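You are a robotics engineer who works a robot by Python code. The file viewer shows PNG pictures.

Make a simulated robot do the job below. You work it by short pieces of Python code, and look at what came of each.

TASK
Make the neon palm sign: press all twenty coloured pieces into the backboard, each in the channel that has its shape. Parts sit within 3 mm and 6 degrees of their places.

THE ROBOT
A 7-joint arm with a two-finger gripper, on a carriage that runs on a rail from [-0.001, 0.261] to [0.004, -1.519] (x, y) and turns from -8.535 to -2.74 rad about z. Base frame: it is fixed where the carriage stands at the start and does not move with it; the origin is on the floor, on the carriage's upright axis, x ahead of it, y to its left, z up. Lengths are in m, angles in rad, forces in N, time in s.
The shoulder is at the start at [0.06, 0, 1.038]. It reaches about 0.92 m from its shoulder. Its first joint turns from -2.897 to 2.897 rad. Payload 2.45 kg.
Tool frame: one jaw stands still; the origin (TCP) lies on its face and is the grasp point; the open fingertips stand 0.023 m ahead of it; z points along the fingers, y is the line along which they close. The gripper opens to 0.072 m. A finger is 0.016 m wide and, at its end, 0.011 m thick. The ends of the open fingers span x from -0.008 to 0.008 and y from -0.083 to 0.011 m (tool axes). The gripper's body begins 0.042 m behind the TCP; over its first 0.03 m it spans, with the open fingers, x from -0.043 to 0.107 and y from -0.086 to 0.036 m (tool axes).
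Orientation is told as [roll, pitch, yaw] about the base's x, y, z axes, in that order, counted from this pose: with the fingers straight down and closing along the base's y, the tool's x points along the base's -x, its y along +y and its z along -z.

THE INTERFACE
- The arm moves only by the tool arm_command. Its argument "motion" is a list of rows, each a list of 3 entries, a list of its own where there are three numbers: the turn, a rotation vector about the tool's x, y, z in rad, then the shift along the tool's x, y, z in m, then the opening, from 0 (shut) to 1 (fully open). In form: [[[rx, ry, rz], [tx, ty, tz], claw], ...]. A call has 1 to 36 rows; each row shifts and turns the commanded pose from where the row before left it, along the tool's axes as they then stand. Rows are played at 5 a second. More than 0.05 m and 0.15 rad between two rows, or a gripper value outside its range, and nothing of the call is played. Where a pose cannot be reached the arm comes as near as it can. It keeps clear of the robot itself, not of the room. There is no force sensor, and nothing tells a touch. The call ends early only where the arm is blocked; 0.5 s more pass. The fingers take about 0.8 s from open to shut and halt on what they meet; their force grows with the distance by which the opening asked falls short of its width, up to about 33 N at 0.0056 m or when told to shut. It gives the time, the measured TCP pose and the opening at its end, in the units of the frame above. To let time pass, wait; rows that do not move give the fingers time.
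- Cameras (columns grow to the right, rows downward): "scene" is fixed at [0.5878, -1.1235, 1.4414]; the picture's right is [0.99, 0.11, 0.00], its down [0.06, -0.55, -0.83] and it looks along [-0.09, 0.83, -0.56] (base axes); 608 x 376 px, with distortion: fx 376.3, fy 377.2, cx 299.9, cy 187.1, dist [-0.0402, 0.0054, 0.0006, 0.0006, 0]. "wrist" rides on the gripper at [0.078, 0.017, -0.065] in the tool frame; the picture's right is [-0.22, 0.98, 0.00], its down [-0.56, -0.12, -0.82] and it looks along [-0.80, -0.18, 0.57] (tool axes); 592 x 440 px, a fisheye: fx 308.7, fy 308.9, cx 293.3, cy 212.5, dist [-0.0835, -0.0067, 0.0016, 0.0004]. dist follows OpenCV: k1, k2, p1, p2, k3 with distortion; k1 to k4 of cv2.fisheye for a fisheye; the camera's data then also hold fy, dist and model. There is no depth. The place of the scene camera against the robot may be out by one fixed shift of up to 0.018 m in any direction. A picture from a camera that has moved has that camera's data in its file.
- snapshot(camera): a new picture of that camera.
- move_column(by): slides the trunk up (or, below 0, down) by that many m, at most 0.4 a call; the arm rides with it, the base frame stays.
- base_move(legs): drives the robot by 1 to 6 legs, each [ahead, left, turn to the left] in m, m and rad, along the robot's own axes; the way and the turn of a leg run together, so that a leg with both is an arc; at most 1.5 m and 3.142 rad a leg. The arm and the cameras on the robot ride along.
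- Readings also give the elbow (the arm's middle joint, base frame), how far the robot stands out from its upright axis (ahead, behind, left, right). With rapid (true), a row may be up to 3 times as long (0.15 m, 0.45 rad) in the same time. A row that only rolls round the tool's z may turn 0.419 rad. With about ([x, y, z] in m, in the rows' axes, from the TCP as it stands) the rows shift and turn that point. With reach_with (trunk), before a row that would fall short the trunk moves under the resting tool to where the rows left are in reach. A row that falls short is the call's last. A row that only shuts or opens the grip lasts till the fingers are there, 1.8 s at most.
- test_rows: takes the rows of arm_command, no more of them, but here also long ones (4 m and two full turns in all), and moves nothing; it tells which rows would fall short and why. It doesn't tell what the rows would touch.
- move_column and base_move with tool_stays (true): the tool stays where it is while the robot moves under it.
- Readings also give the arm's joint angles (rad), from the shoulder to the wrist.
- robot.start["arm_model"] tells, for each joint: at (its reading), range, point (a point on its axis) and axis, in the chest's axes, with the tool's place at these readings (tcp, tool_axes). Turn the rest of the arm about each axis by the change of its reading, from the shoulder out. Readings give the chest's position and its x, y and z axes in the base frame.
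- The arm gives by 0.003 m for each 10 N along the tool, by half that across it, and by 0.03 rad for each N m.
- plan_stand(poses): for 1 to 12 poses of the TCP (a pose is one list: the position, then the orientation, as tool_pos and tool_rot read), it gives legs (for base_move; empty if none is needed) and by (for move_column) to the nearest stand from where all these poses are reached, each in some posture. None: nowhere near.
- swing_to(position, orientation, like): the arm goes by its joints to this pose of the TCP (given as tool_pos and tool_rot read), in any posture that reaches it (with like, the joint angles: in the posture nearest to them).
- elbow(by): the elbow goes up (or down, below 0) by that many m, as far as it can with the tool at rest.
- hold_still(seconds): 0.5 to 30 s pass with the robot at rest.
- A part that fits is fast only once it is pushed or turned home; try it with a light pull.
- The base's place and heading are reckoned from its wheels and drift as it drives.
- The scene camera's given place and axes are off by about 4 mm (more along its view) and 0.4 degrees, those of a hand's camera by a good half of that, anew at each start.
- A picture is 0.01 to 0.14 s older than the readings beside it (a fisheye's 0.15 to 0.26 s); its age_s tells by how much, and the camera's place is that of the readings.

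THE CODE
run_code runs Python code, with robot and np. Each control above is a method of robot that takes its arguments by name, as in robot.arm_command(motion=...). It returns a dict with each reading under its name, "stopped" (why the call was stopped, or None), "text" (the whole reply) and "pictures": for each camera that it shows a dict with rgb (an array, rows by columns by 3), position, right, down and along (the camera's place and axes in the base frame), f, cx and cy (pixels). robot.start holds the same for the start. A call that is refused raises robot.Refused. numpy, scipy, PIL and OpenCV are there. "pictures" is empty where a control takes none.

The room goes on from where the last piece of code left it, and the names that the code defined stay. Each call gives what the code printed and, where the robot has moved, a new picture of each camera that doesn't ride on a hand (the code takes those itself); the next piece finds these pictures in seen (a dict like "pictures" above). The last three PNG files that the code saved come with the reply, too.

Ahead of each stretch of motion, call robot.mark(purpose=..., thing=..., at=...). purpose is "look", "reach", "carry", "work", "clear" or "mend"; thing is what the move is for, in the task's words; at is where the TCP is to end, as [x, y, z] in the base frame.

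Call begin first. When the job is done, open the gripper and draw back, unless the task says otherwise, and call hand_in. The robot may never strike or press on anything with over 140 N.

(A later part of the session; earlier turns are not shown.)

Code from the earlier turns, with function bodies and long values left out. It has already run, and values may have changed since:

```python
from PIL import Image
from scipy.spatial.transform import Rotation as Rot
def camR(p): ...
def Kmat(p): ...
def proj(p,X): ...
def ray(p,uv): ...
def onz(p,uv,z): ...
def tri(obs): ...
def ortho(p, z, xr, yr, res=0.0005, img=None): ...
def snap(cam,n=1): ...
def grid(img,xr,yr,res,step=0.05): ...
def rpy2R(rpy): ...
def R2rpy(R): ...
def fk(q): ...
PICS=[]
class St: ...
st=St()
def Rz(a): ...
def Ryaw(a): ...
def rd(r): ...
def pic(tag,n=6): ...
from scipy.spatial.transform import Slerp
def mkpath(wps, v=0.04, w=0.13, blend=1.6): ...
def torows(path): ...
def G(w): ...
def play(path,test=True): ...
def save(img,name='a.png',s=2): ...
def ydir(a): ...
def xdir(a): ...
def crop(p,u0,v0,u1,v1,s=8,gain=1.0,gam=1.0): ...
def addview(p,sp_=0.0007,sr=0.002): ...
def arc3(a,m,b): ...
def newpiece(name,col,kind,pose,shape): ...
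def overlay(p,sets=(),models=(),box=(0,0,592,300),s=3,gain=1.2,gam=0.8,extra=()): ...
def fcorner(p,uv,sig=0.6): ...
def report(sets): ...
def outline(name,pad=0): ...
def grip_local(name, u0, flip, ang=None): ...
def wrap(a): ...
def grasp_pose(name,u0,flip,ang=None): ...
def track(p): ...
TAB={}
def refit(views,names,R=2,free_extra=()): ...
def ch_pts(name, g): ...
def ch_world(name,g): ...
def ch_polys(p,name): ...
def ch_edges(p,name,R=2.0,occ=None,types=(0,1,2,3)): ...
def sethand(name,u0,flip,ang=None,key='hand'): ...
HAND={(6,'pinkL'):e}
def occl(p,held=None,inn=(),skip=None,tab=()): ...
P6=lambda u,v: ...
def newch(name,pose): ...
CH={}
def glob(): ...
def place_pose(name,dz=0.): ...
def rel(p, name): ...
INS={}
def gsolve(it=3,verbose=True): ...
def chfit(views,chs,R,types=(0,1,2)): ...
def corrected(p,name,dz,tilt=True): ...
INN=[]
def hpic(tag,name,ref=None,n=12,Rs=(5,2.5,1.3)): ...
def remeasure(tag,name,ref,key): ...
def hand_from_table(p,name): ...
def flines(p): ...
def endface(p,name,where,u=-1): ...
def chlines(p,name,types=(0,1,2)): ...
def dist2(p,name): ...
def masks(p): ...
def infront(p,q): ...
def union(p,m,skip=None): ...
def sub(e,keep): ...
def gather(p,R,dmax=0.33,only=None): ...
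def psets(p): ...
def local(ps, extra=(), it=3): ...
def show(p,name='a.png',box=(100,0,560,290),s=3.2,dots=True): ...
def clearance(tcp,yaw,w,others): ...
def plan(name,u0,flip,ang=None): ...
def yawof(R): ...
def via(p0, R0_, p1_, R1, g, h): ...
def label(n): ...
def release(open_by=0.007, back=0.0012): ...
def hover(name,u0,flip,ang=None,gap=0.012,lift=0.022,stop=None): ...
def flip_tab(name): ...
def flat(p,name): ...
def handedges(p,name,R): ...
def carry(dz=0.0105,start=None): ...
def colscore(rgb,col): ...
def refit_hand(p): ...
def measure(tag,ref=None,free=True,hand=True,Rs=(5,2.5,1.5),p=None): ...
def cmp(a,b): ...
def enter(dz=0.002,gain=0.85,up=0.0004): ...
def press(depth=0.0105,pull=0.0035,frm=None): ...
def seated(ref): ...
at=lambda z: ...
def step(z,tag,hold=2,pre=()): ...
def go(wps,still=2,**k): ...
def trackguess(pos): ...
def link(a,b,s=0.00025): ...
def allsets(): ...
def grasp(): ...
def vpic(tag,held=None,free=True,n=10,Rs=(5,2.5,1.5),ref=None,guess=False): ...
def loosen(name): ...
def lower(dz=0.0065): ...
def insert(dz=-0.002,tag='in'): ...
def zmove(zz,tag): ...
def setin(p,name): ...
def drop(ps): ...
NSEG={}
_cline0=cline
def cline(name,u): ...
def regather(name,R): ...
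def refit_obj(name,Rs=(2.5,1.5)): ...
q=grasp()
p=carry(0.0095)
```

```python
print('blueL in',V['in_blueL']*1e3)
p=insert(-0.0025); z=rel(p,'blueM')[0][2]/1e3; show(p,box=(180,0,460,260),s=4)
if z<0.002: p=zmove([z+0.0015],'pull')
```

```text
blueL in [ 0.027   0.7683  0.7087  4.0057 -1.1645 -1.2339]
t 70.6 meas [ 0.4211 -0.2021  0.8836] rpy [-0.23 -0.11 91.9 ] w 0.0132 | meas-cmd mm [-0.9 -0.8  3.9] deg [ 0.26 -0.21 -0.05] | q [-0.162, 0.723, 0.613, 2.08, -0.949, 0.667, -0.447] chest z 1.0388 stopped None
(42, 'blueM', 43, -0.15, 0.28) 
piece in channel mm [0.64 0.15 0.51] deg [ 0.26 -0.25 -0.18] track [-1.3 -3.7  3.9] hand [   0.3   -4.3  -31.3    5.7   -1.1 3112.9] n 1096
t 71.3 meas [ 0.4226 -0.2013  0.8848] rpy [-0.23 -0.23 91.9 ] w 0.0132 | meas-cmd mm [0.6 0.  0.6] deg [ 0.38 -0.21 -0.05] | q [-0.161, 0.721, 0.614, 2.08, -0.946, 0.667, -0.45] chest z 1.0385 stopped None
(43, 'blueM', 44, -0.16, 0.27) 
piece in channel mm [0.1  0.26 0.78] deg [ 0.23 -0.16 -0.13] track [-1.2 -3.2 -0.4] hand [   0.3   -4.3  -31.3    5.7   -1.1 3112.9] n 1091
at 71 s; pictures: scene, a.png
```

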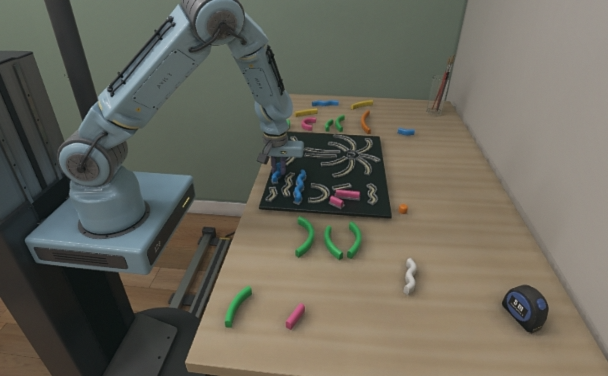

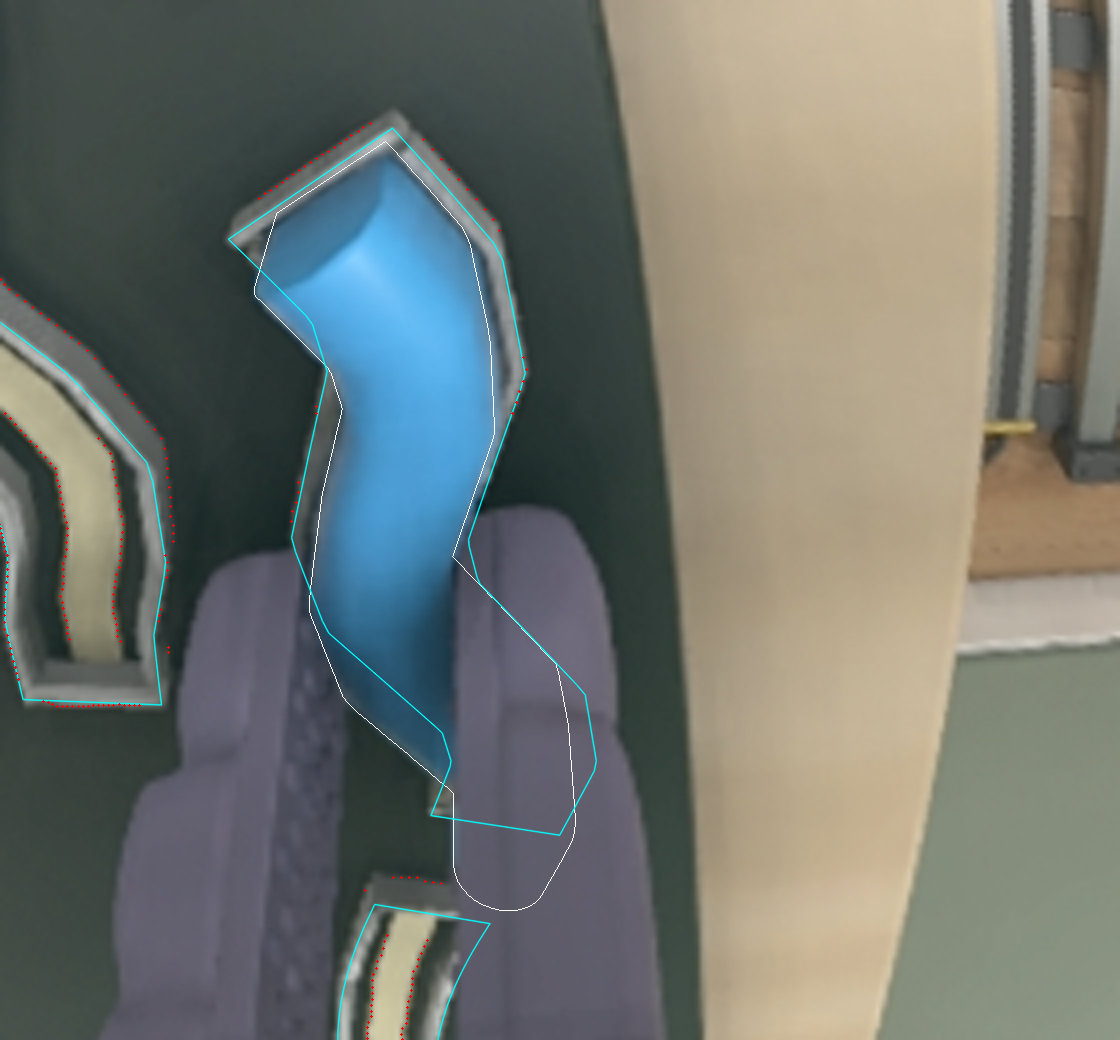

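```python
p=zmove([0.003],'pull')
```

```text
t 72.0 meas [ 0.4226 -0.2013  0.8848] rpy [-0.23 -0.23 91.9 ] w 0.0132 | meas-cmd mm [ 0.6  0.  -0.4] deg [ 0.38 -0.21 -0.05] | q [-0.161, 0.721, 0.614, 2.08, -0.946, 0.667, -0.45] chest z 1.0386 stopped None
(44, 'blueM', 44, -0.16, 0.26) 
piece in channel mm [0.1  0.26 0.8 ] deg [ 0.2  -0.16 -0.13] track [-1.1 -3.2 -1.3] hand [   0.3   -4.3  -31.3    5.7   -1.1 3112.9] n 1090
at 72 s; pictures: scene
```

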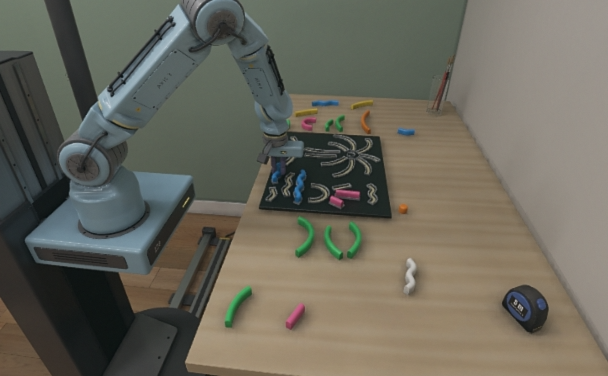

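```python
setin(p,'blueM'); drop((42,43))
release()
name='blueL'; sethand(name,0,True); V['hand_blueL'][1]-=0.0005
st.cur=dict(name=name,u0=0,flip=True,ang=None,w=0.0135,h0=V['hand_blueL'].copy())
t,R=place_pose(name,0.0005); ya=yawof(R); robot.mark(purpose='mend',thing=label(name),at=t.round(4).tolist())
th=t+0.002*ydir(ya)+[0,0,0.021]; th=th-track(PICS[41])[0]
go([(st.p+[0.004,-0.003,0.012],None,None,0.02),(th+[-0.006,0.004,0.007],R,G(0.0135+0.010),0.03),(th,R,None,0.015)])
p=vpic('hover_in_blueL'); local([p]); gather(p,1.5); sd=local([p]); report(psets(p)); print(V['in_blueL']*1e3,sd['in_blueL']*1e3,V['in_blueM']*1e3,track(p)[0]*1e3); show(p)
```

```text
t 73.5 meas [ 0.4212 -0.2021  0.8961] rpy [-0.23 -0.23 91.9 ] w 0.0203 | meas-cmd mm [ 0.4 -0.7 -0.9] deg [ 0.38 -0.21 -0.05] | q [-0.145, 0.695, 0.637, 2.086, -0.925, 0.689, -0.476] chest z 1.0386 stopped None
t 75.1 meas [ 0.4925 -0.265   0.9036] rpy [-0.23 -0.17 90.47] w 0.0234 | meas-cmd mm [ 0.8 -3.7  0.2] deg [ 0.17 -0.23 -0.12] | q [0.038, 0.731, 0.644, 1.969, -0.901, 0.778, -0.744] chest z 1.0387 stopped None
(45, 'pinkL', 25, -0.01, 0.04) (45, 'pinkM', 128, 0.14, 0.26) (45, 'pinkS', 41, 0.14, 0.17) (45, 'blueL', 31, -0.11, 0.14) (45, 'sun', 280, -0.06, 0.28) (45, 'blueX', 331, -0.08, 0.21) (45, 'blueM', 23, -0.02, 0.14) (45, 'blueS', 140, 0.07, 0.25) (45, 'white', 84, 0.09, 0.25) (45, 'F1', 29, 0.02, 0.22) (45, 'F2', 83, 0.0, 0.3) (45, 'T2', 20, 0.04, 0.15) (45, 'isl', 86, 0.06, 0.29) (45, 'pinkL', 40, -0.17, 0.28) (45, 'pinkS', 32, -0.06, 0.15) (45, 'blueL', 70, -0.13, 0.41) (45, 'blueM', 52, -0.11, 0.35) 
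[ 0.0545  0.7924  0.7247  7.8717 -1.8163 -1.528 ] [0.0834 0.1483 0.0644 9.6302 1.4088 1.2976] [ 0.3931 -0.0856  1.422   1.9385  1.1456 -7.5172] [-1.2746 -5.5508  0.0528]
at 75 s; pictures: scene, a.png
```

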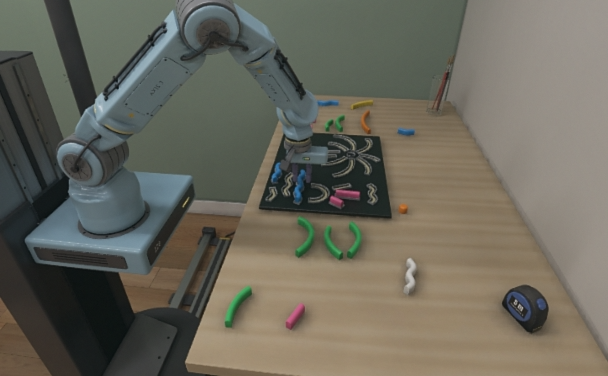

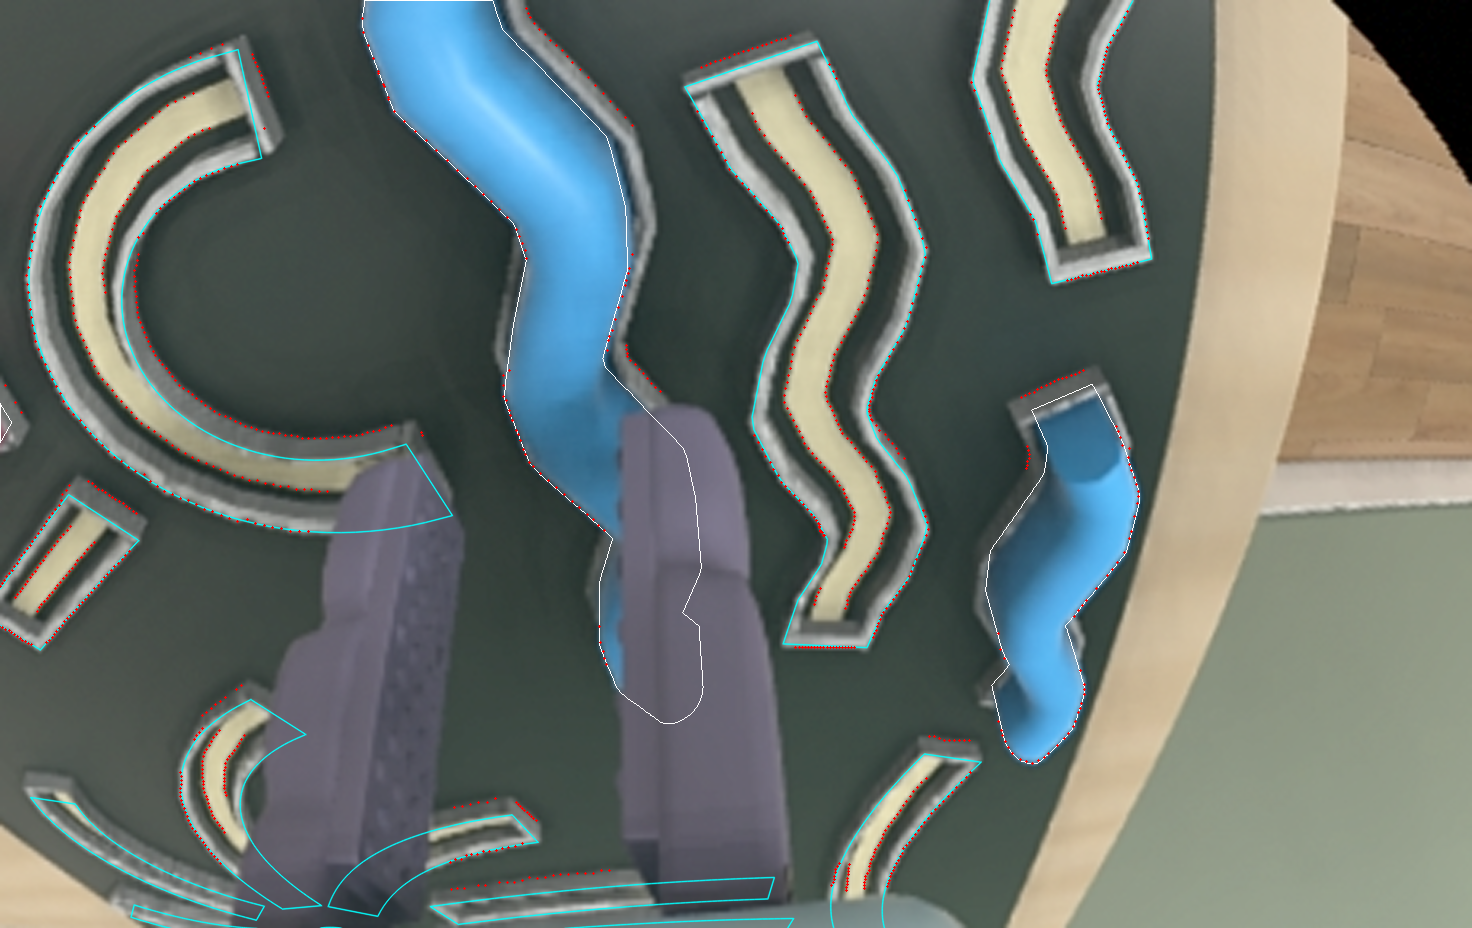

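```python
t,R=corrected(p,name,0.0002); ya=yawof(R); y=ydir(ya); t=t+np.r_[rz(V['ch_blueL'][2])[:2,:2]@V['in_blueL'][:2],0]
path=mkpath([(t+0.002*y+[0,0,0.013],R,None,0.015),(t+0.002*y,R,None,0.012)],blend=1.0)+[(t+0.0002*y,R,G(0.0175)),(t+0.0002*y,R,0.),(t+[0,0,0.006],R,0.),(t+[0,0,0.013],R,0.)]+[(t+[0,0,0.013],R,0.)]*2
play(path); INN.remove('blueL')
for k in [k for k in INS if k[1]=='blueL']: del INS[k]
st.cur['h0'][2]=-0.0310
q=vpic('lifted_blueL','blueL',ref=p)
PRI['hand_blueL']=(st.cur['h0'].copy(),np.array([0.001,0.0006,0.0003,0.006,0.004,0.04]))
for Rr in (7,3,1.5): e=handedges(q,name,Rr); solve([e],['hand_blueL'],3)
st.cur['h0']=V['hand_blueL'].copy(); measure('',p=q); show(q)
```

```text
t 77.3 meas [ 0.4948 -0.2591  0.8965] rpy [-0.06  0.34 90.7 ] w 0.0134 | meas-cmd mm [ 0.3 -0.2  0.6] deg [-0.2  -0.21  0.13] | q [0.014, 0.75, 0.627, 1.95, -0.909, 0.784, -0.737] chest z 1.0386 stopped None
in-hand change [-0.1  0.   0.1  2.1 -0.6 -0.6]
(46, 'blueL', 22, -0.11, 0.23) (46, 'blueL', 92, -0.14, 0.42) 
piece in channel mm [-0.57  1.39 13.76] deg [-0.   -0.66 -5.59] track [-0.8 -3.3  0.3] hand [  -1.4   -3.9  -30.7    7.4   -2.4 3037.9] n 1647
at 77 s; pictures: scene, a.png
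```

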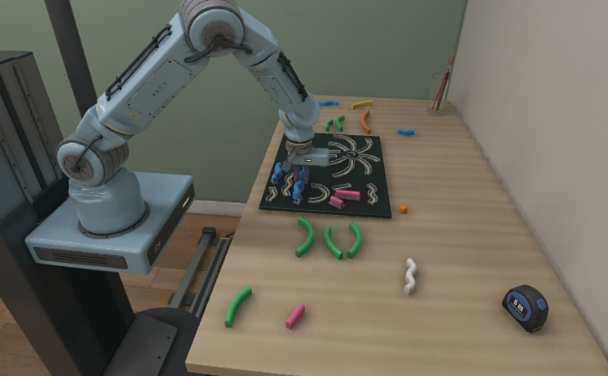

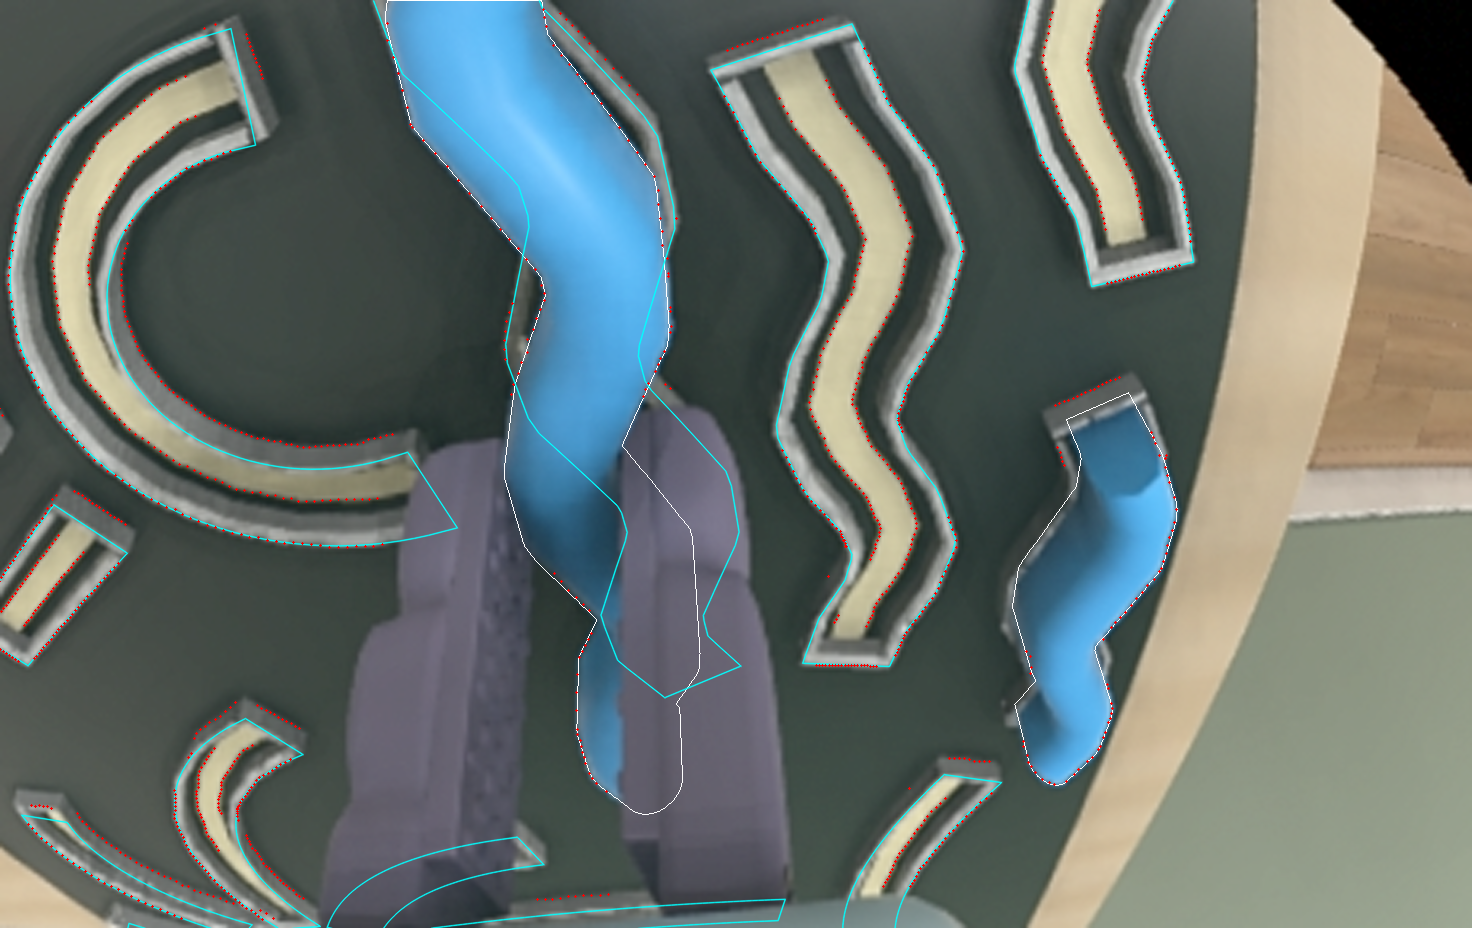

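```python
def lower(dz=0.0072):
    name=st.cur['name']; p=st.cur['pl']; t,R=corrected(p,name,dz)
    sl=Slerp([0,1],Rot.from_matrix(np.array([st.R,R]))); big=Rot.from_matrix(st.R.T@R).magnitude()>0.04; path=[]
    if big: m=(st.p+t)/2; m[2]=t[2]+0.75*(st.p[2]-t[2]); path.append((m,sl(0.55).as_matrix(),0.))
    play(path+[((t+np.array([0,0,0.4*(st.p[2]-t[2])])),R,0.)]+[(t,R,0.)]*3)
    return measure('low',ref=p,Rs=(4,2.2,1.5))
p=lower(); show(p)
```

```text
t 78.5 meas [ 0.493  -0.2614  0.888 ] rpy [ 0.11 -0.74 96.2 ] w 0.0134 | meas-cmd mm [ 0.  -1.1 -1.4] deg [0.23 0.03 0.03] | q [0.035, 0.768, 0.642, 1.962, -0.927, 0.759, -0.81] chest z 1.0387 stopped None
in-hand change [ 0.1  0.   0.   0.1 -0.3 -0.1]
(47, 'blueL', 16, -0.15, 0.27) (47, 'blueL', 76, -0.1, 0.39) 
piece in channel mm [0.01 0.1  6.22] deg [-0.22  0.29 -0.1 ] track [-0.5 -3.5 -0.7] hand [  -1.4   -3.9  -30.6    7.5   -2.7 3037.8] n 1605
at 79 s; pictures: scene, a.png
```

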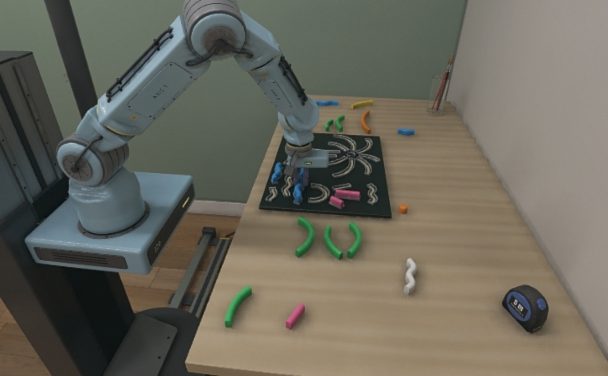

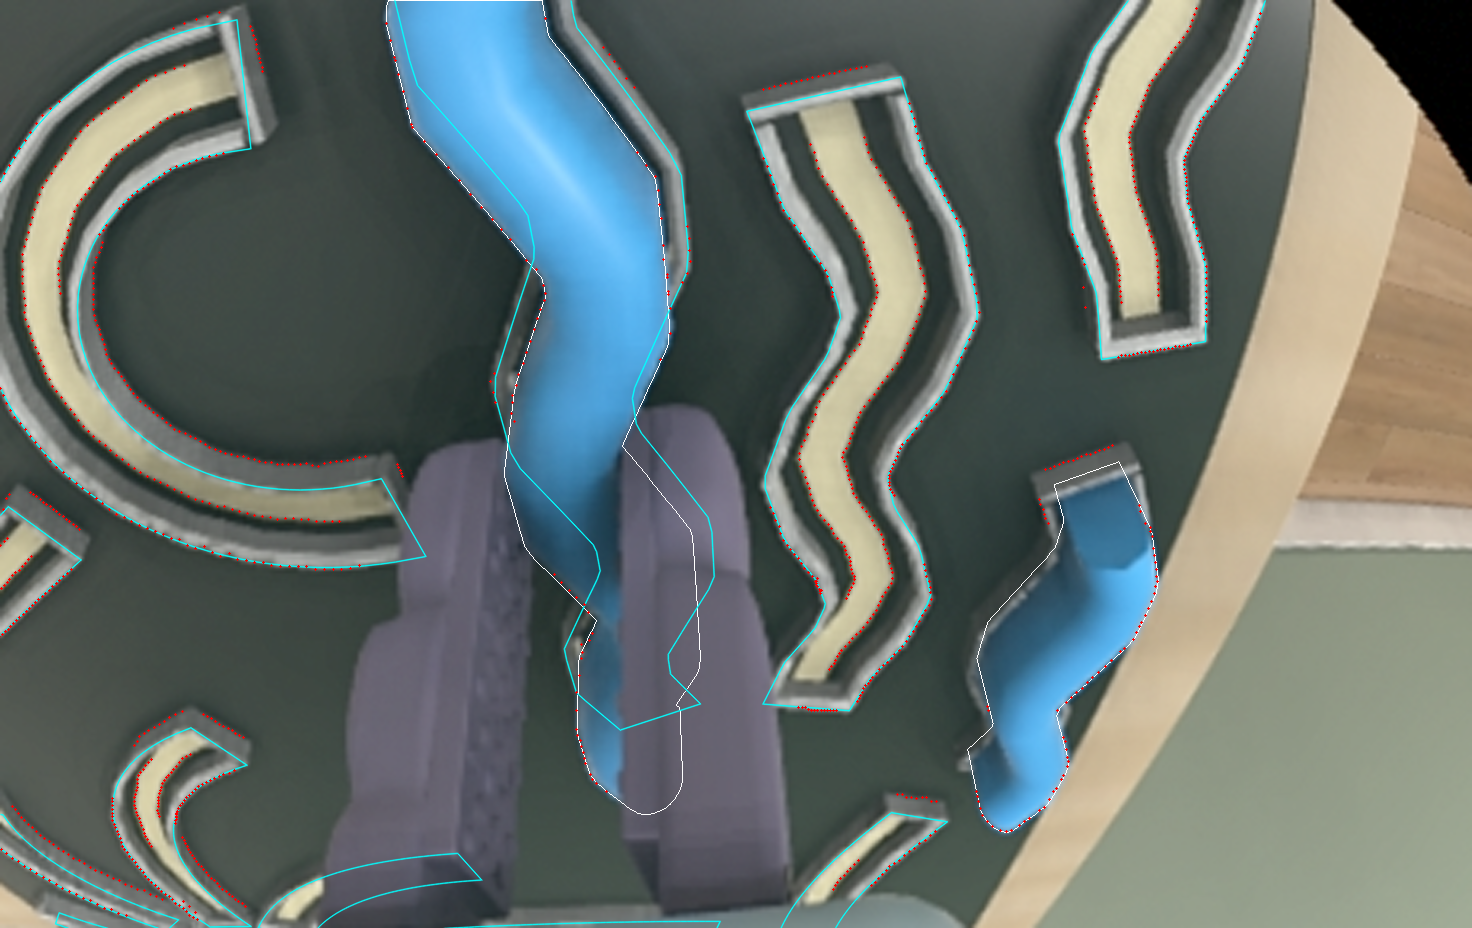

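```python
def insert(dz=-0.0035,tag='in'):
    name=st.cur['name']; p=st.cur['pl']; t,R=corrected(p,name,0.); st.seat=t.copy(); st.Rs=R
    robot.mark(purpose='work',thing=label(name),at=place_pose(name,0.)[0].round(4).tolist())
    z0=st.p[2]-t[2]; zz=([max(0.0078,z0-0.002)] if z0>0.0085 else [])+[min(z0,0.0064),0.0035,0.0,dz]
    play([(t+[0,0,z],R,0.) for z in zz+[dz,dz]])
    return measure(tag,ref=p,free=False,hand=False,Rs=(3,1.5))
p=insert(); z=rel(p,'blueL')[0][2]/1e3
if z<0.002: p=zmove([z+0.0022],'pull')
```

```text
t 79.8 meas [ 0.4944 -0.2614  0.8842] rpy [-0.4   0.06 96.26] w 0.0134 | meas-cmd mm [ 1.7 -1.3  4.5] deg [-0.22 -0.35 -0.01] | q [0.016, 0.771, 0.621, 1.965, -0.944, 0.749, -0.784] chest z 1.0388 stopped None
(48, 'blueL', 21, -0.19, 0.36) 
piece in channel mm [0.74 0.02 2.02] deg [ 0.27 -0.39 -0.08] track [-0.6 -4.   4.8] hand [  -1.4   -3.9  -30.6    7.5   -2.7 3037.8] n 1530
at 80 s; pictures: scene
```

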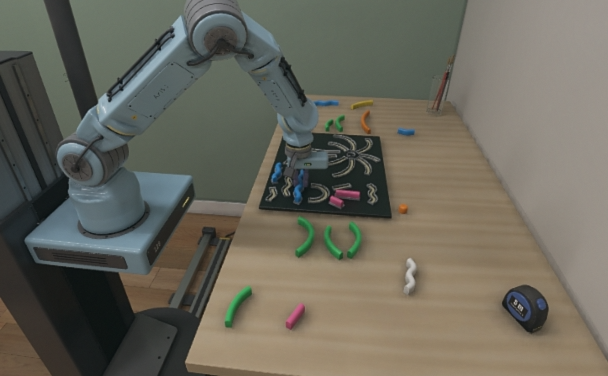

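```python
def topfit(p,name):
    a,b=rel(p,name); setp('inT_'+name,np.r_[a/1e3,np.radians(b)],[0.001,0.001,0.002,0.01,0.02,0.02 if KIND[name]!='dot' else 1e-9])
    for R in (3,1.5):
        e=sub(piece_edges(p,name,'inT',R),lambda e:(np.abs(e['g'][:,1])<1.35)&(np.abs(e['g'][:,2])==1))
        if e is None: return None
        e['wt']=0.4; sd=solve([e],['inT_'+name],3)
    print('upper-edge fit',(V['inT_'+name]*1e3).round(1),'sd',(sd['inT_'+name]*1e3).round(1),'n',len(e['M']))
topfit(p,'blueL'); topfit(PICS[47],'blueL')
a,b=PICS[47],p
dif=np.clip(128+3*(b['rgb'].astype(int)-a['rgb'].astype(int)),0,255).astype(np.uint8)
Image.fromarray(np.hstack([crop(x,195,0,345,270,4,g_,0.8) for x,g_ in ((a,1.5),(b,1.5),(dif,1))])).save('a.png')
```

```text
upper-edge fit [  0.8   0.    2.1   5.1 -13.9  -1.8] sd [0.3 0.2 0.4 9.6 5.6 2. ] n 40
upper-edge fit [ 0.5 -0.   6.8 -4.1 -2.8 -3.9] sd [0.3 0.1 0.3 9.3 4.7 1.8] n 48
at 80 s; pictures: a.png
```

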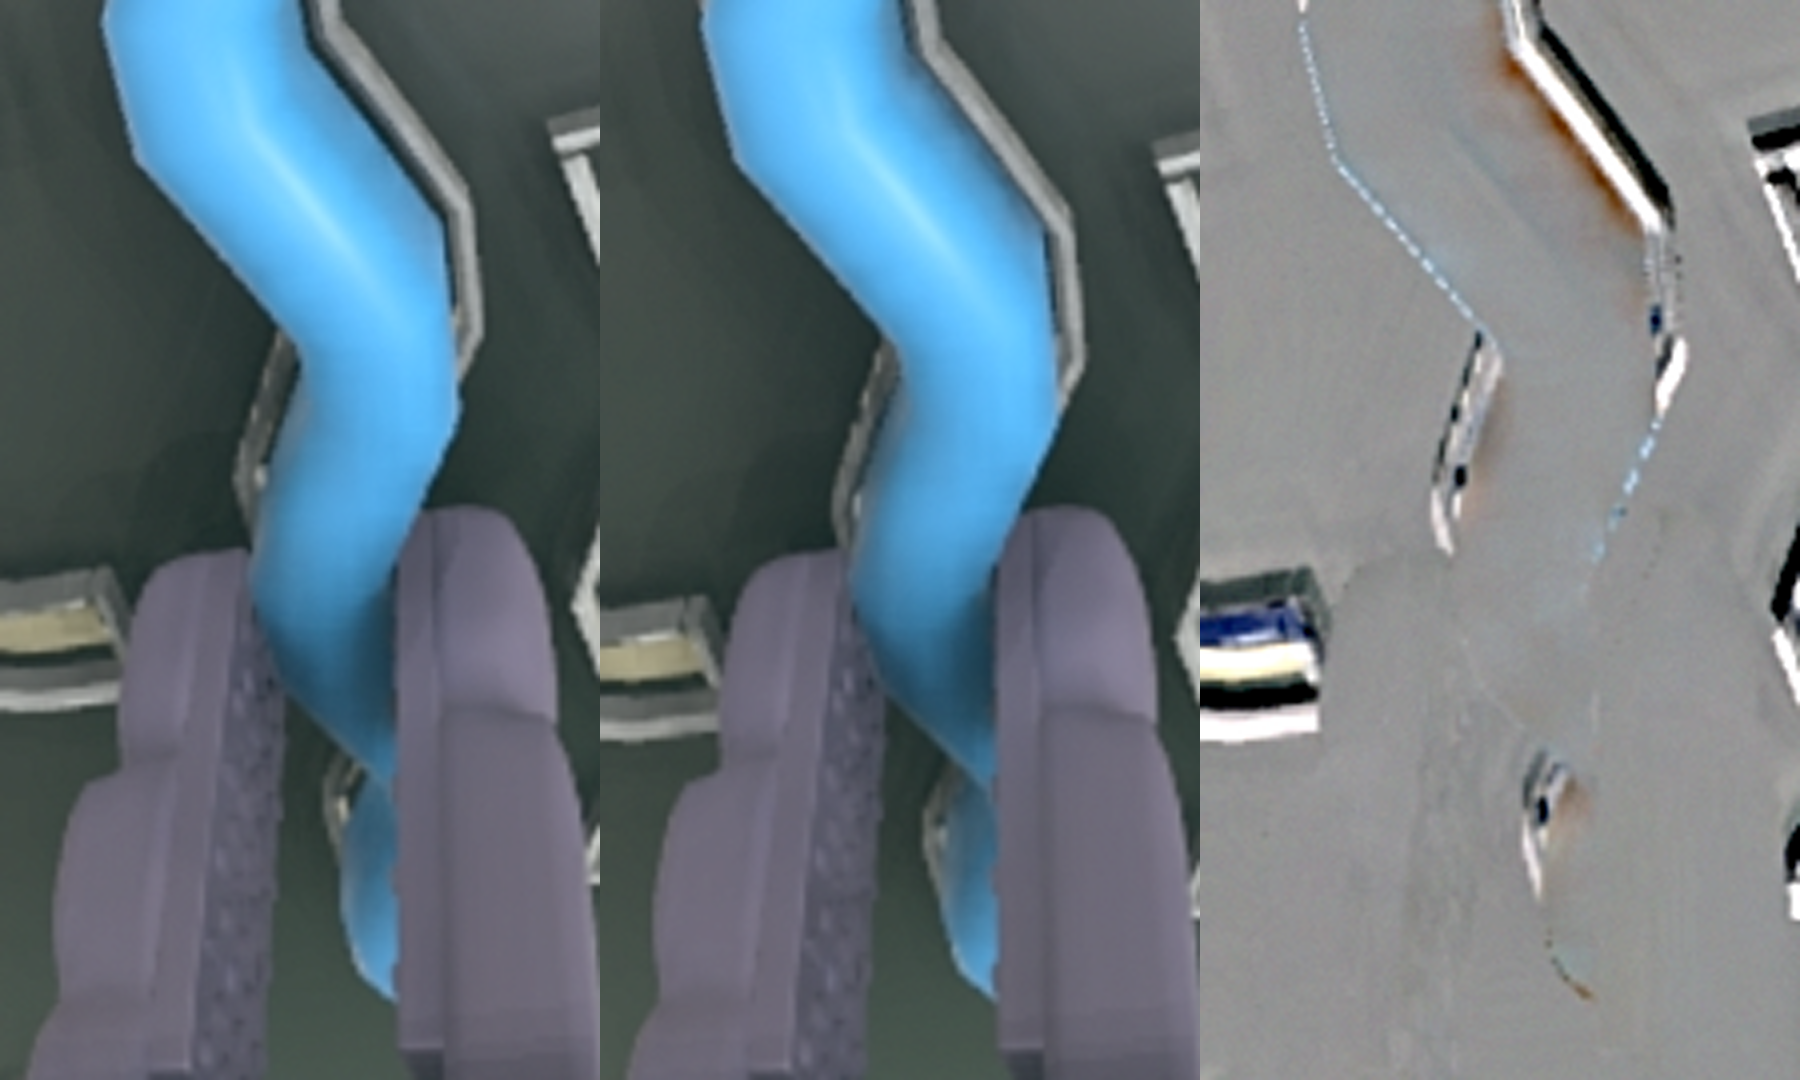

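```python
p=zmove([-0.0075],'press'); z=rel(p,'blueL')[0][2]/1e3; topfit(p,'blueL')
p=zmove([-0.002,z+0.0018],'pull'); topfit(p,'blueL')
```

```text
t 80.5 meas [ 0.4944 -0.2614  0.8841] rpy [-0.4  -0.06 96.2 ] w 0.0134 | meas-cmd mm [ 1.7 -1.3  8.4] deg [-0.11 -0.34 -0.07] | q [0.016, 0.773, 0.621, 1.963, -0.942, 0.747, -0.785] chest z 1.0391 stopped None
(49, 'blueL', 23, -0.18, 0.36) 
piece in channel mm [0.7  0.05 1.98] deg [ 0.33 -0.28 -0.08] track [-0.7 -4.   8.7] hand [  -1.4   -3.9  -30.6    7.5   -2.7 3037.8] n 1527
upper-edge fit [  0.9   0.    2.2   6.2 -16.1  -1.9] sd [0.3 0.2 0.3 9.6 5.5 2.1] n 43
t 81.4 meas [ 0.4939 -0.2624  0.8868] rpy [ 0.   -0.23 96.14] w 0.0134 | meas-cmd mm [ 1.2 -2.3 -0.1] deg [ 0.02  0.08 -0.12] | q [0.023, 0.768, 0.63, 1.963, -0.934, 0.756, -0.799] chest z 1.0374 stopped None
(50, 'blueL', 22, -0.13, 0.3) 
piece in channel mm [ 0.73 -0.46  3.71] deg [-0.06 -0.2  -0.08] track [-1.  -4.1 -0.8] hand [  -1.4   -3.9  -30.6    7.5   -2.7 3037.8] n 1533
upper-edge fit [  1.   -0.6   4.3   0.2 -18.6  -5.5] sd [0.3 0.1 0.3 9.4 5.  2. ] n 47
at 81 s; pictures: scene
```

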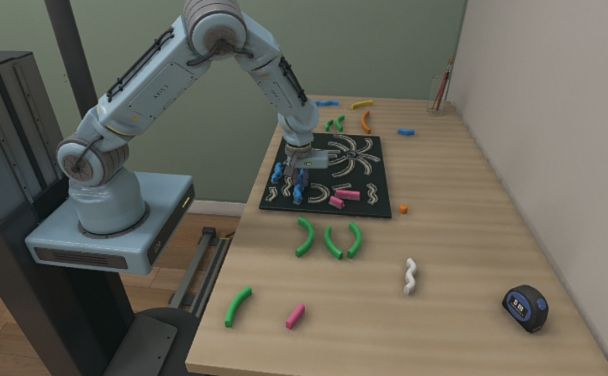

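```python
p['free']=True; t,R=corrected(p,'blueL',0.); t=t-0.0003*xdir(V['ch_blueL'][2]); R=rv(0.008*ydir(V['ch_blueL'][2]))@R; t=t+0.008*0.031*xdir(V['ch_blueL'][2]); st.seat=t; st.Rs=R
p=zmove([0.0042,0.001,-0.0035],'in'); topfit(p,'blueL')
```

```text
t 82.5 meas [ 0.4916 -0.2605  0.8839] rpy [-0.29 -0.69 96.37] w 0.0134 | meas-cmd mm [-1.6 -1.1  4.2] deg [-0.15 -0.1   0.02] | q [0.024, 0.773, 0.628, 1.967, -0.935, 0.738, -0.791] chest z 1.0388 stopped None
(51, 'blueL', 25, -0.2, 0.43) 
piece in channel mm [ 0.16 -0.3   1.61] deg [ 0.12  0.34 -0.  ] track [-1.3 -4.5  4.3] hand [  -1.4   -3.9  -30.6    7.5   -2.7 3037.8] n 1542
upper-edge fit [  0.7  -0.5   2.2   1.8 -16.2  -3.9] sd [0.3 0.1 0.3 9.4 4.8 1.9] n 48
at 83 s; pictures: scene
```

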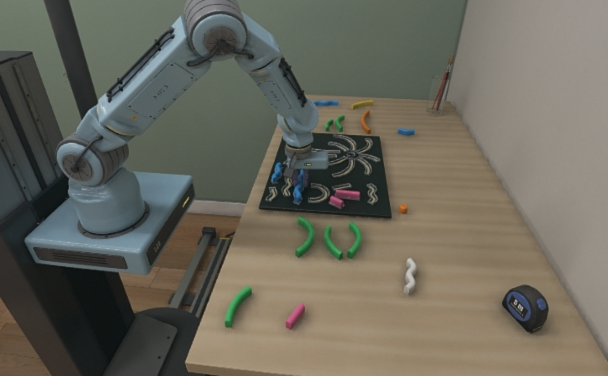

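```python
p['rgb']=snap('wrist',30)['rgb']
Image.fromarray(crop(p,205,0,335,150,9,1.7,0.7)).save('a.png')
Image.fromarray(crop(PICS[47],320,10,430,150,9,1.4,0.8)).save('b.png')
sc=snap('scene',20); Image.fromarray(crop(sc,255,150,375,220,10,1.3,0.8)).save('c.png')
```

```text
at 83 s; pictures: a.png, b.png, c.png
```

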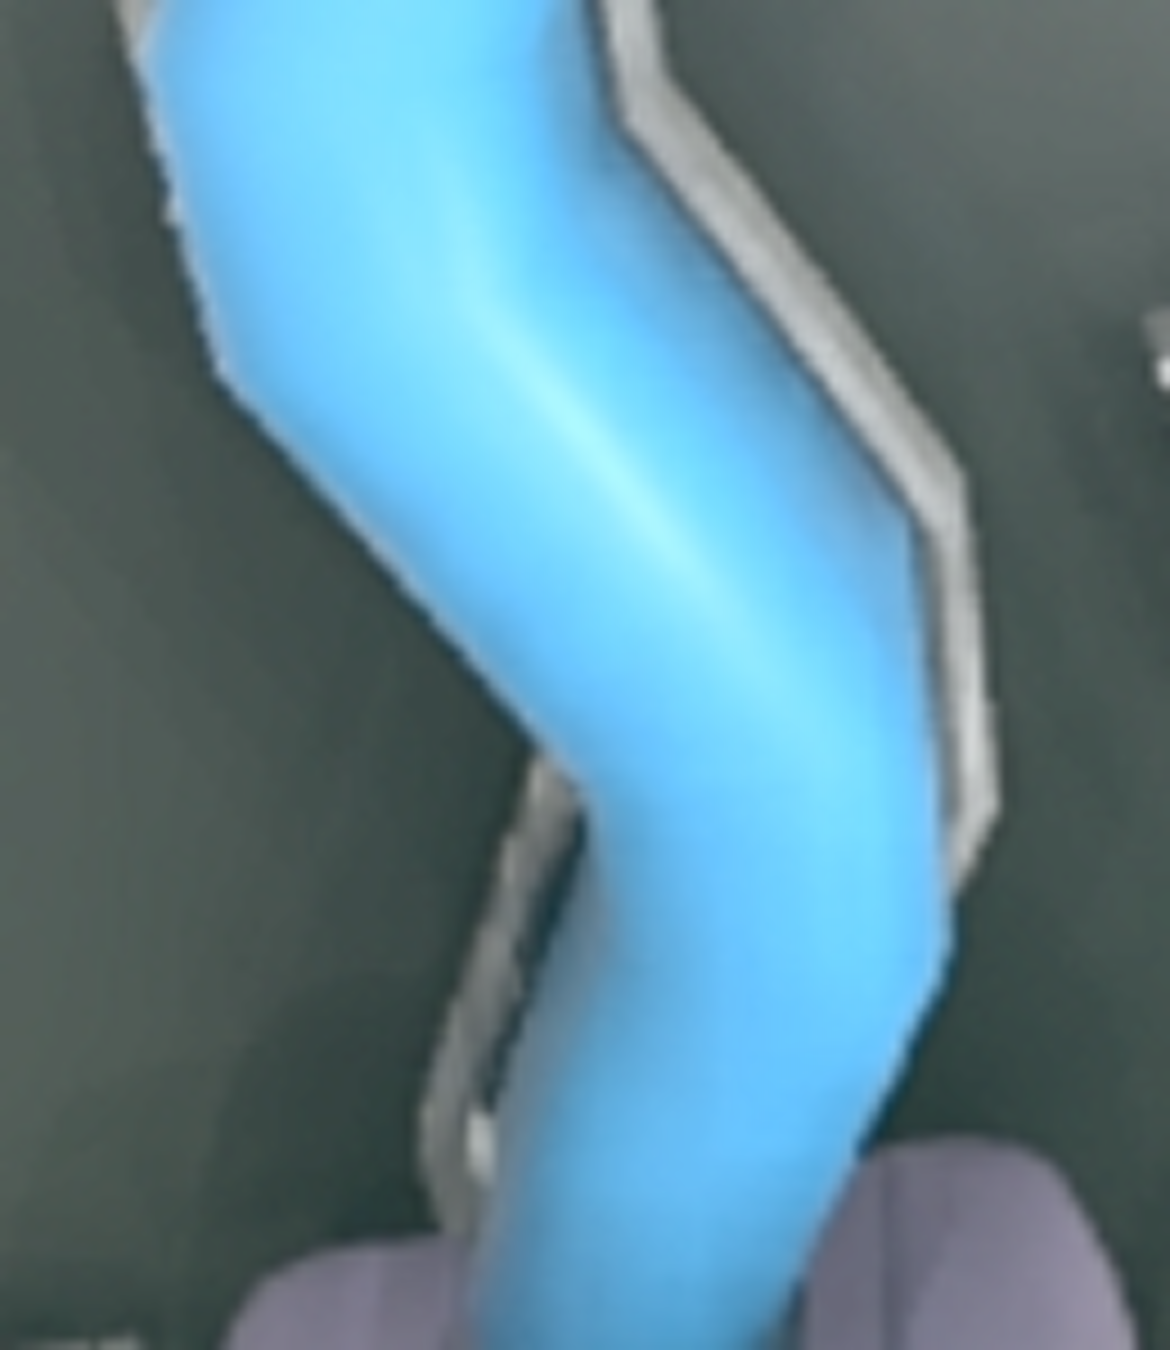

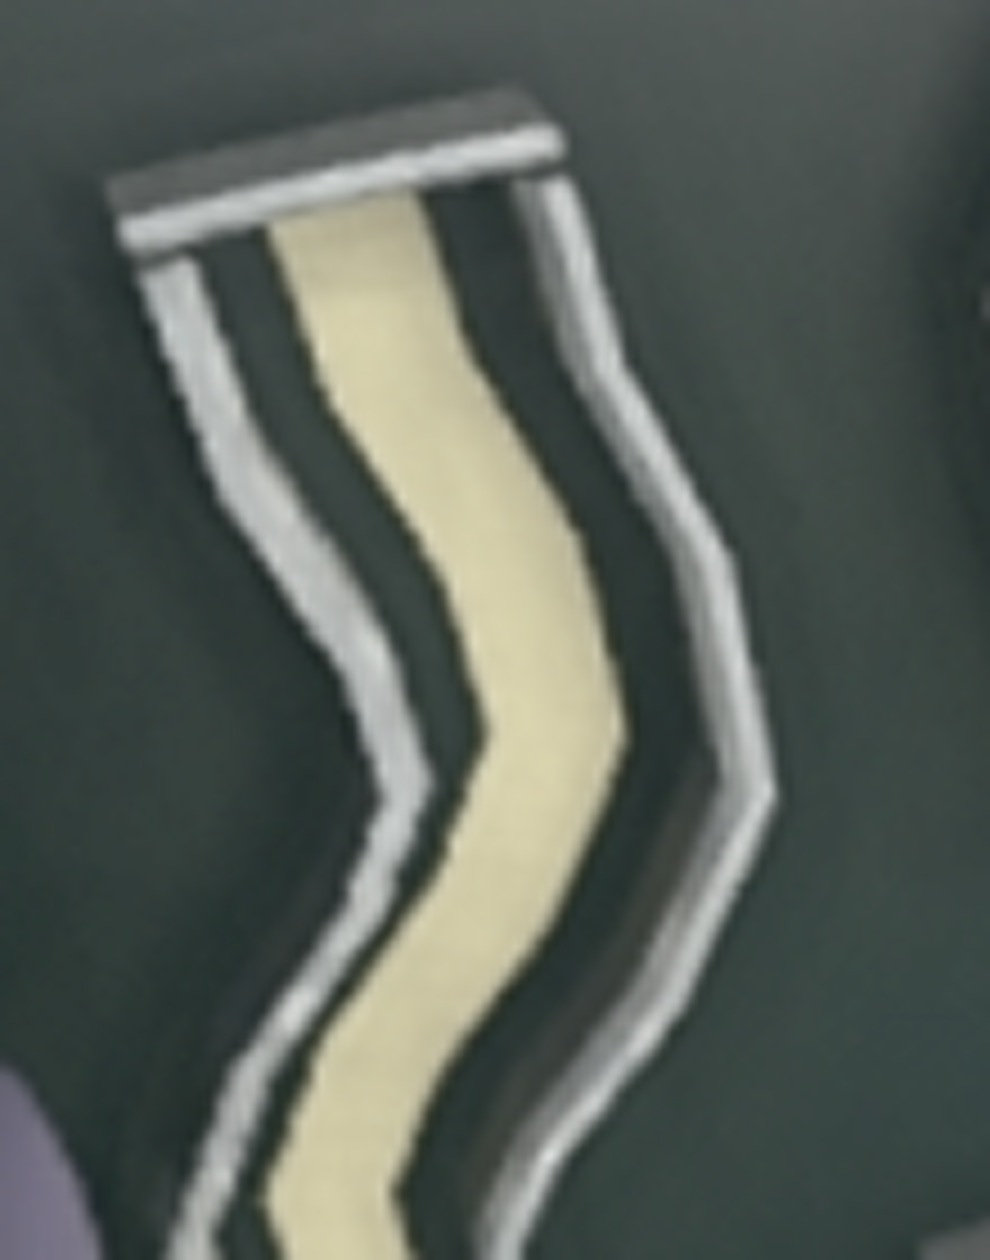

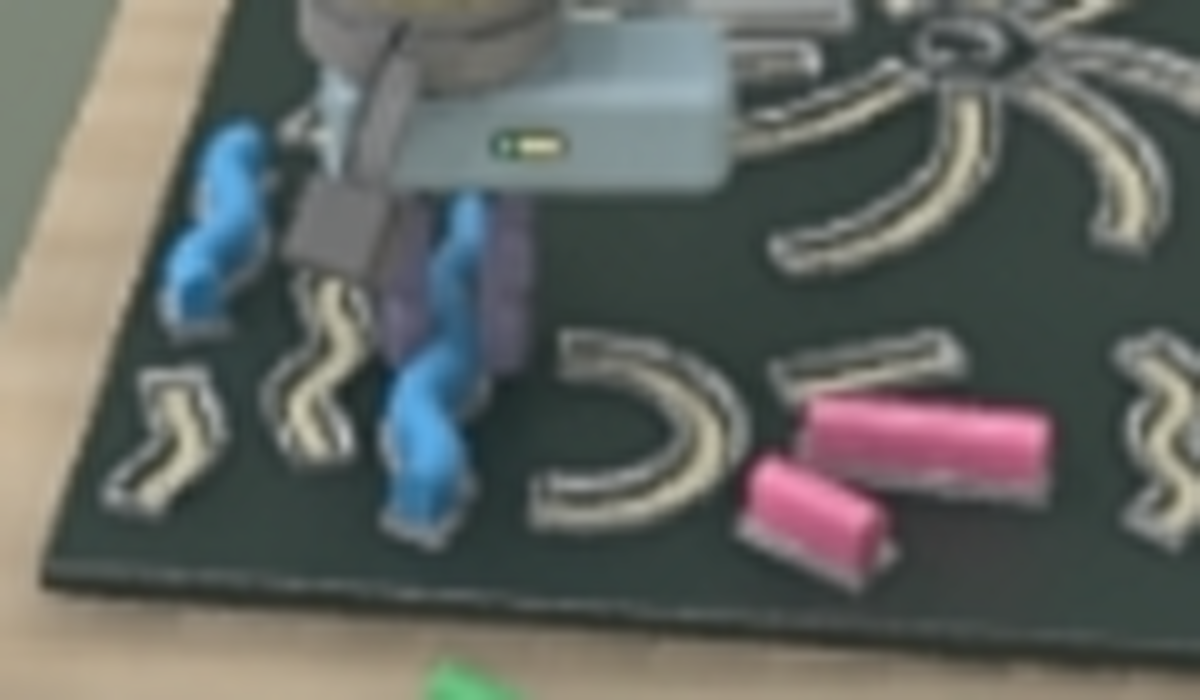

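```python
def hand_from_in(p,name,key='inT',dz=0.0006):
    R,t=toolpose(p); q=V['ch_'+name]; k=V[key+'_'+name]; Rp=rz(q[2])@rv(k[3:]); tp=rz(q[2])@(k[:3]-[0,0,dz])+[q[0],q[1],V['zb'][0]]
    r=Rot.from_matrix(F@R.T@Rp).as_rotvec(); old=V['hand_'+name][3:]
    if r@old<0 and np.linalg.norm(r)>1.5: r=r*(1-2*np.pi/np.linalg.norm(r))
    return np.r_[F@R.T@(tp-t),r]
topfit(p,'blueL'); h=hand_from_in(p,'blueL'); print(h*1e3,V['hand_blueL']*1e3); V['hand_blueL'][:]=h; st.cur['h0']=h.copy()
robot.mark(purpose='mend',thing=label('blueL'),at=place_pose('blueL',0.)[0].round(4).tolist())
t,R=corrected(p,'blueL',0.); t[2]=st.seat[2]; st.seat=t; st.Rs=R
play([(np.r_[st.p[:2],t[2]+0.003],st.R,0.)]+[(t+[0,0,0.0042],R,0.)]*3)
p=measure('free',ref=p,free=False,hand=False,Rs=(3,1.5)); topfit(p,'blueL')
```

```text
upper-edge fit [  0.7  -0.4   2.2   4.4 -16.3  -4.3] sd [0.3 0.1 0.3 9.4 4.6 1.8] n 46
[  -1.8848   -3.7451  -30.68     41.3318   -0.8971 3033.2727] [  -1.3717   -3.89    -30.6429    7.4572   -2.7372 3037.7891]
t 83.4 meas [ 0.494  -0.2617  0.8866] rpy [-0.11 -1.38 96.49] w 0.0134 | meas-cmd mm [ 0.3 -2.4 -0.8] deg [-0.42 -0.11 -0.11] | q [0.038, 0.773, 0.641, 1.967, -0.923, 0.738, -0.806] chest z 1.0389 stopped None
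(52, 'blueL', 21, -0.09, 0.21) 
piece in channel mm [ 0.62 -0.12  3.09] deg [-0.06 -0.23 -0.06] track [-1.4 -5.  -1.8] hand [  -1.9   -3.7  -30.7   41.3   -0.9 3033.3] n 1544
upper-edge fit [  0.8  -0.2   3.9  -0.2 -10.6  -4.3] sd [0.3 0.1 0.3 9.4 5.  1.9] n 45
at 83 s; pictures: scene
```

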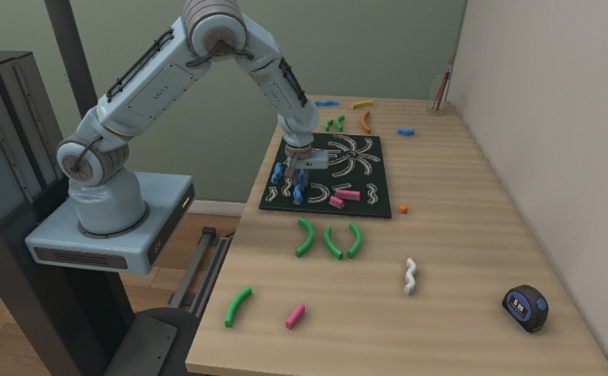

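```python
a=V['ch_blueL'][2]; st.seat=st.seat-0.0010*xdir(a)+0.0002*ydir(a); st.Rs=rv(0.006*ydir(a)+[0,0,0.003])@st.Rs; st.seat=st.seat+0.006*0.031*xdir(a)
p=zmove([0.0048],'free'); topfit(p,'blueL')
```

```text
t 84.1 meas [ 0.4931 -0.2605  0.8883] rpy [ 0.   -2.06 96.49] w 0.0134 | meas-cmd mm [-0.8 -2.1  0.3] deg [-0.1   0.08 -0.27] | q [0.049, 0.773, 0.651, 1.969, -0.916, 0.733, -0.815] chest z 1.039 stopped None
(53, 'blueL', 19, -0.1, 0.24) 
piece in channel mm [-0.06 -0.11  4.68] deg [-0.13  0.41 -0.06] track [-1.6 -5.5 -0.8] hand [  -1.9   -3.7  -30.7   41.3   -0.9 3033.3] n 1572
upper-edge fit [ 0.  -0.2  5.4  0.1  0.8 -4.6] sd [0.2 0.1 0.2 9.3 4.7 1.8] n 49
at 84 s; pictures: scene
```

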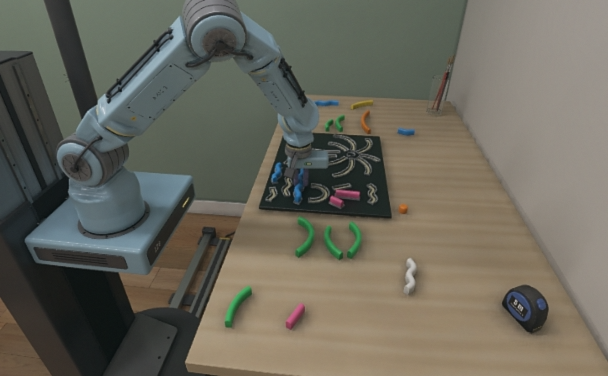

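```python
robot.mark(purpose='work',thing=label('blueL'),at=place_pose('blueL',0.)[0].round(4).tolist())
st.seat=st.seat+0.00015*ydir(a); st.Rs=rv([0,0,0.002])@st.Rs
p=zmove([0.0025,0.0,-0.0035],'in'); topfit(p,'blueL')
```

```text
t 85.2 meas [ 0.4937 -0.2612  0.8862] rpy [-0.4  -2.23 96.37] w 0.0134 | meas-cmd mm [-0.3 -2.8  6.5] deg [ 0.12 -0.3  -0.52] | q [0.047, 0.775, 0.648, 1.97, -0.918, 0.721, -0.808] chest z 1.0394 stopped None
(54, 'blueL', 23, -0.12, 0.26) 
piece in channel mm [ 0.01 -0.01  3.61] deg [ 0.11  0.76 -0.06] track [-1.7 -5.7  6.4] hand [  -1.9   -3.7  -30.7   41.3   -0.9 3033.3] n 1564
upper-edge fit [ 0.2 -0.1  4.5  3.9 10.3 -6.2] sd [0.3 0.1 0.2 9.3 4.5 1.7] n 47
at 85 s; pictures: scene
```

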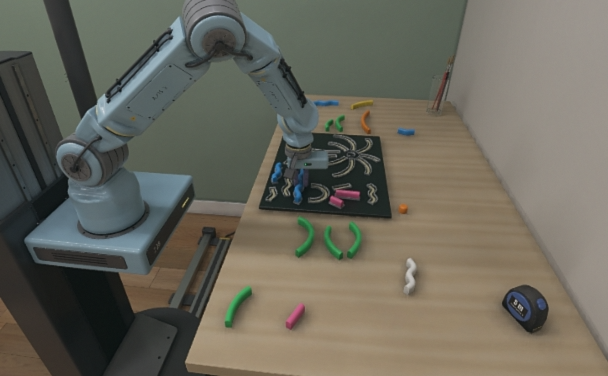

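```python
p['rgb']=snap('wrist',30)['rgb']; p.pop('gray',None)
im1=overlay(p,models=[],box=(225,0,335,265),s=5,gain=1.7,gam=0.7)
im2=overlay(p,models=[('blueL','inT')],box=(225,0,335,265),s=5,gain=1.7,gam=0.7,extra=chlines(p,'blueL',(1,2)))
Image.fromarray(np.hstack([im1,im2])).save('a.png')
# wall profile of the empty wave channel where it is seen along its length
q=PICS[47]
def profile(q,name,us,z):
    lat=np.arange(-0.011,0.0111,0.00025); out=[]
    for u in us:
        X=place2(sweep(name,u+0*lat,lat,z+0*lat),V['ch_'+name],V['zb'][0]); out.append(samp(q['rgb'].astype(np.float32),pw(q,X)).mean(1))
    return lat,np.mean(out,0)
import matplotlib; matplotlib.use('Agg'); import matplotlib.pyplot as plt
```

```text
Traceback (most recent call last):
  File "code72", line 13, in <module>
    import matplotlib; matplotlib.use('Agg'); import matplotlib.pyplot as plt
    ^^^^^^^^^^^^^^^^^
ModuleNotFoundError: No module named 'matplotlib'
at 85 s; pictures: a.png
```

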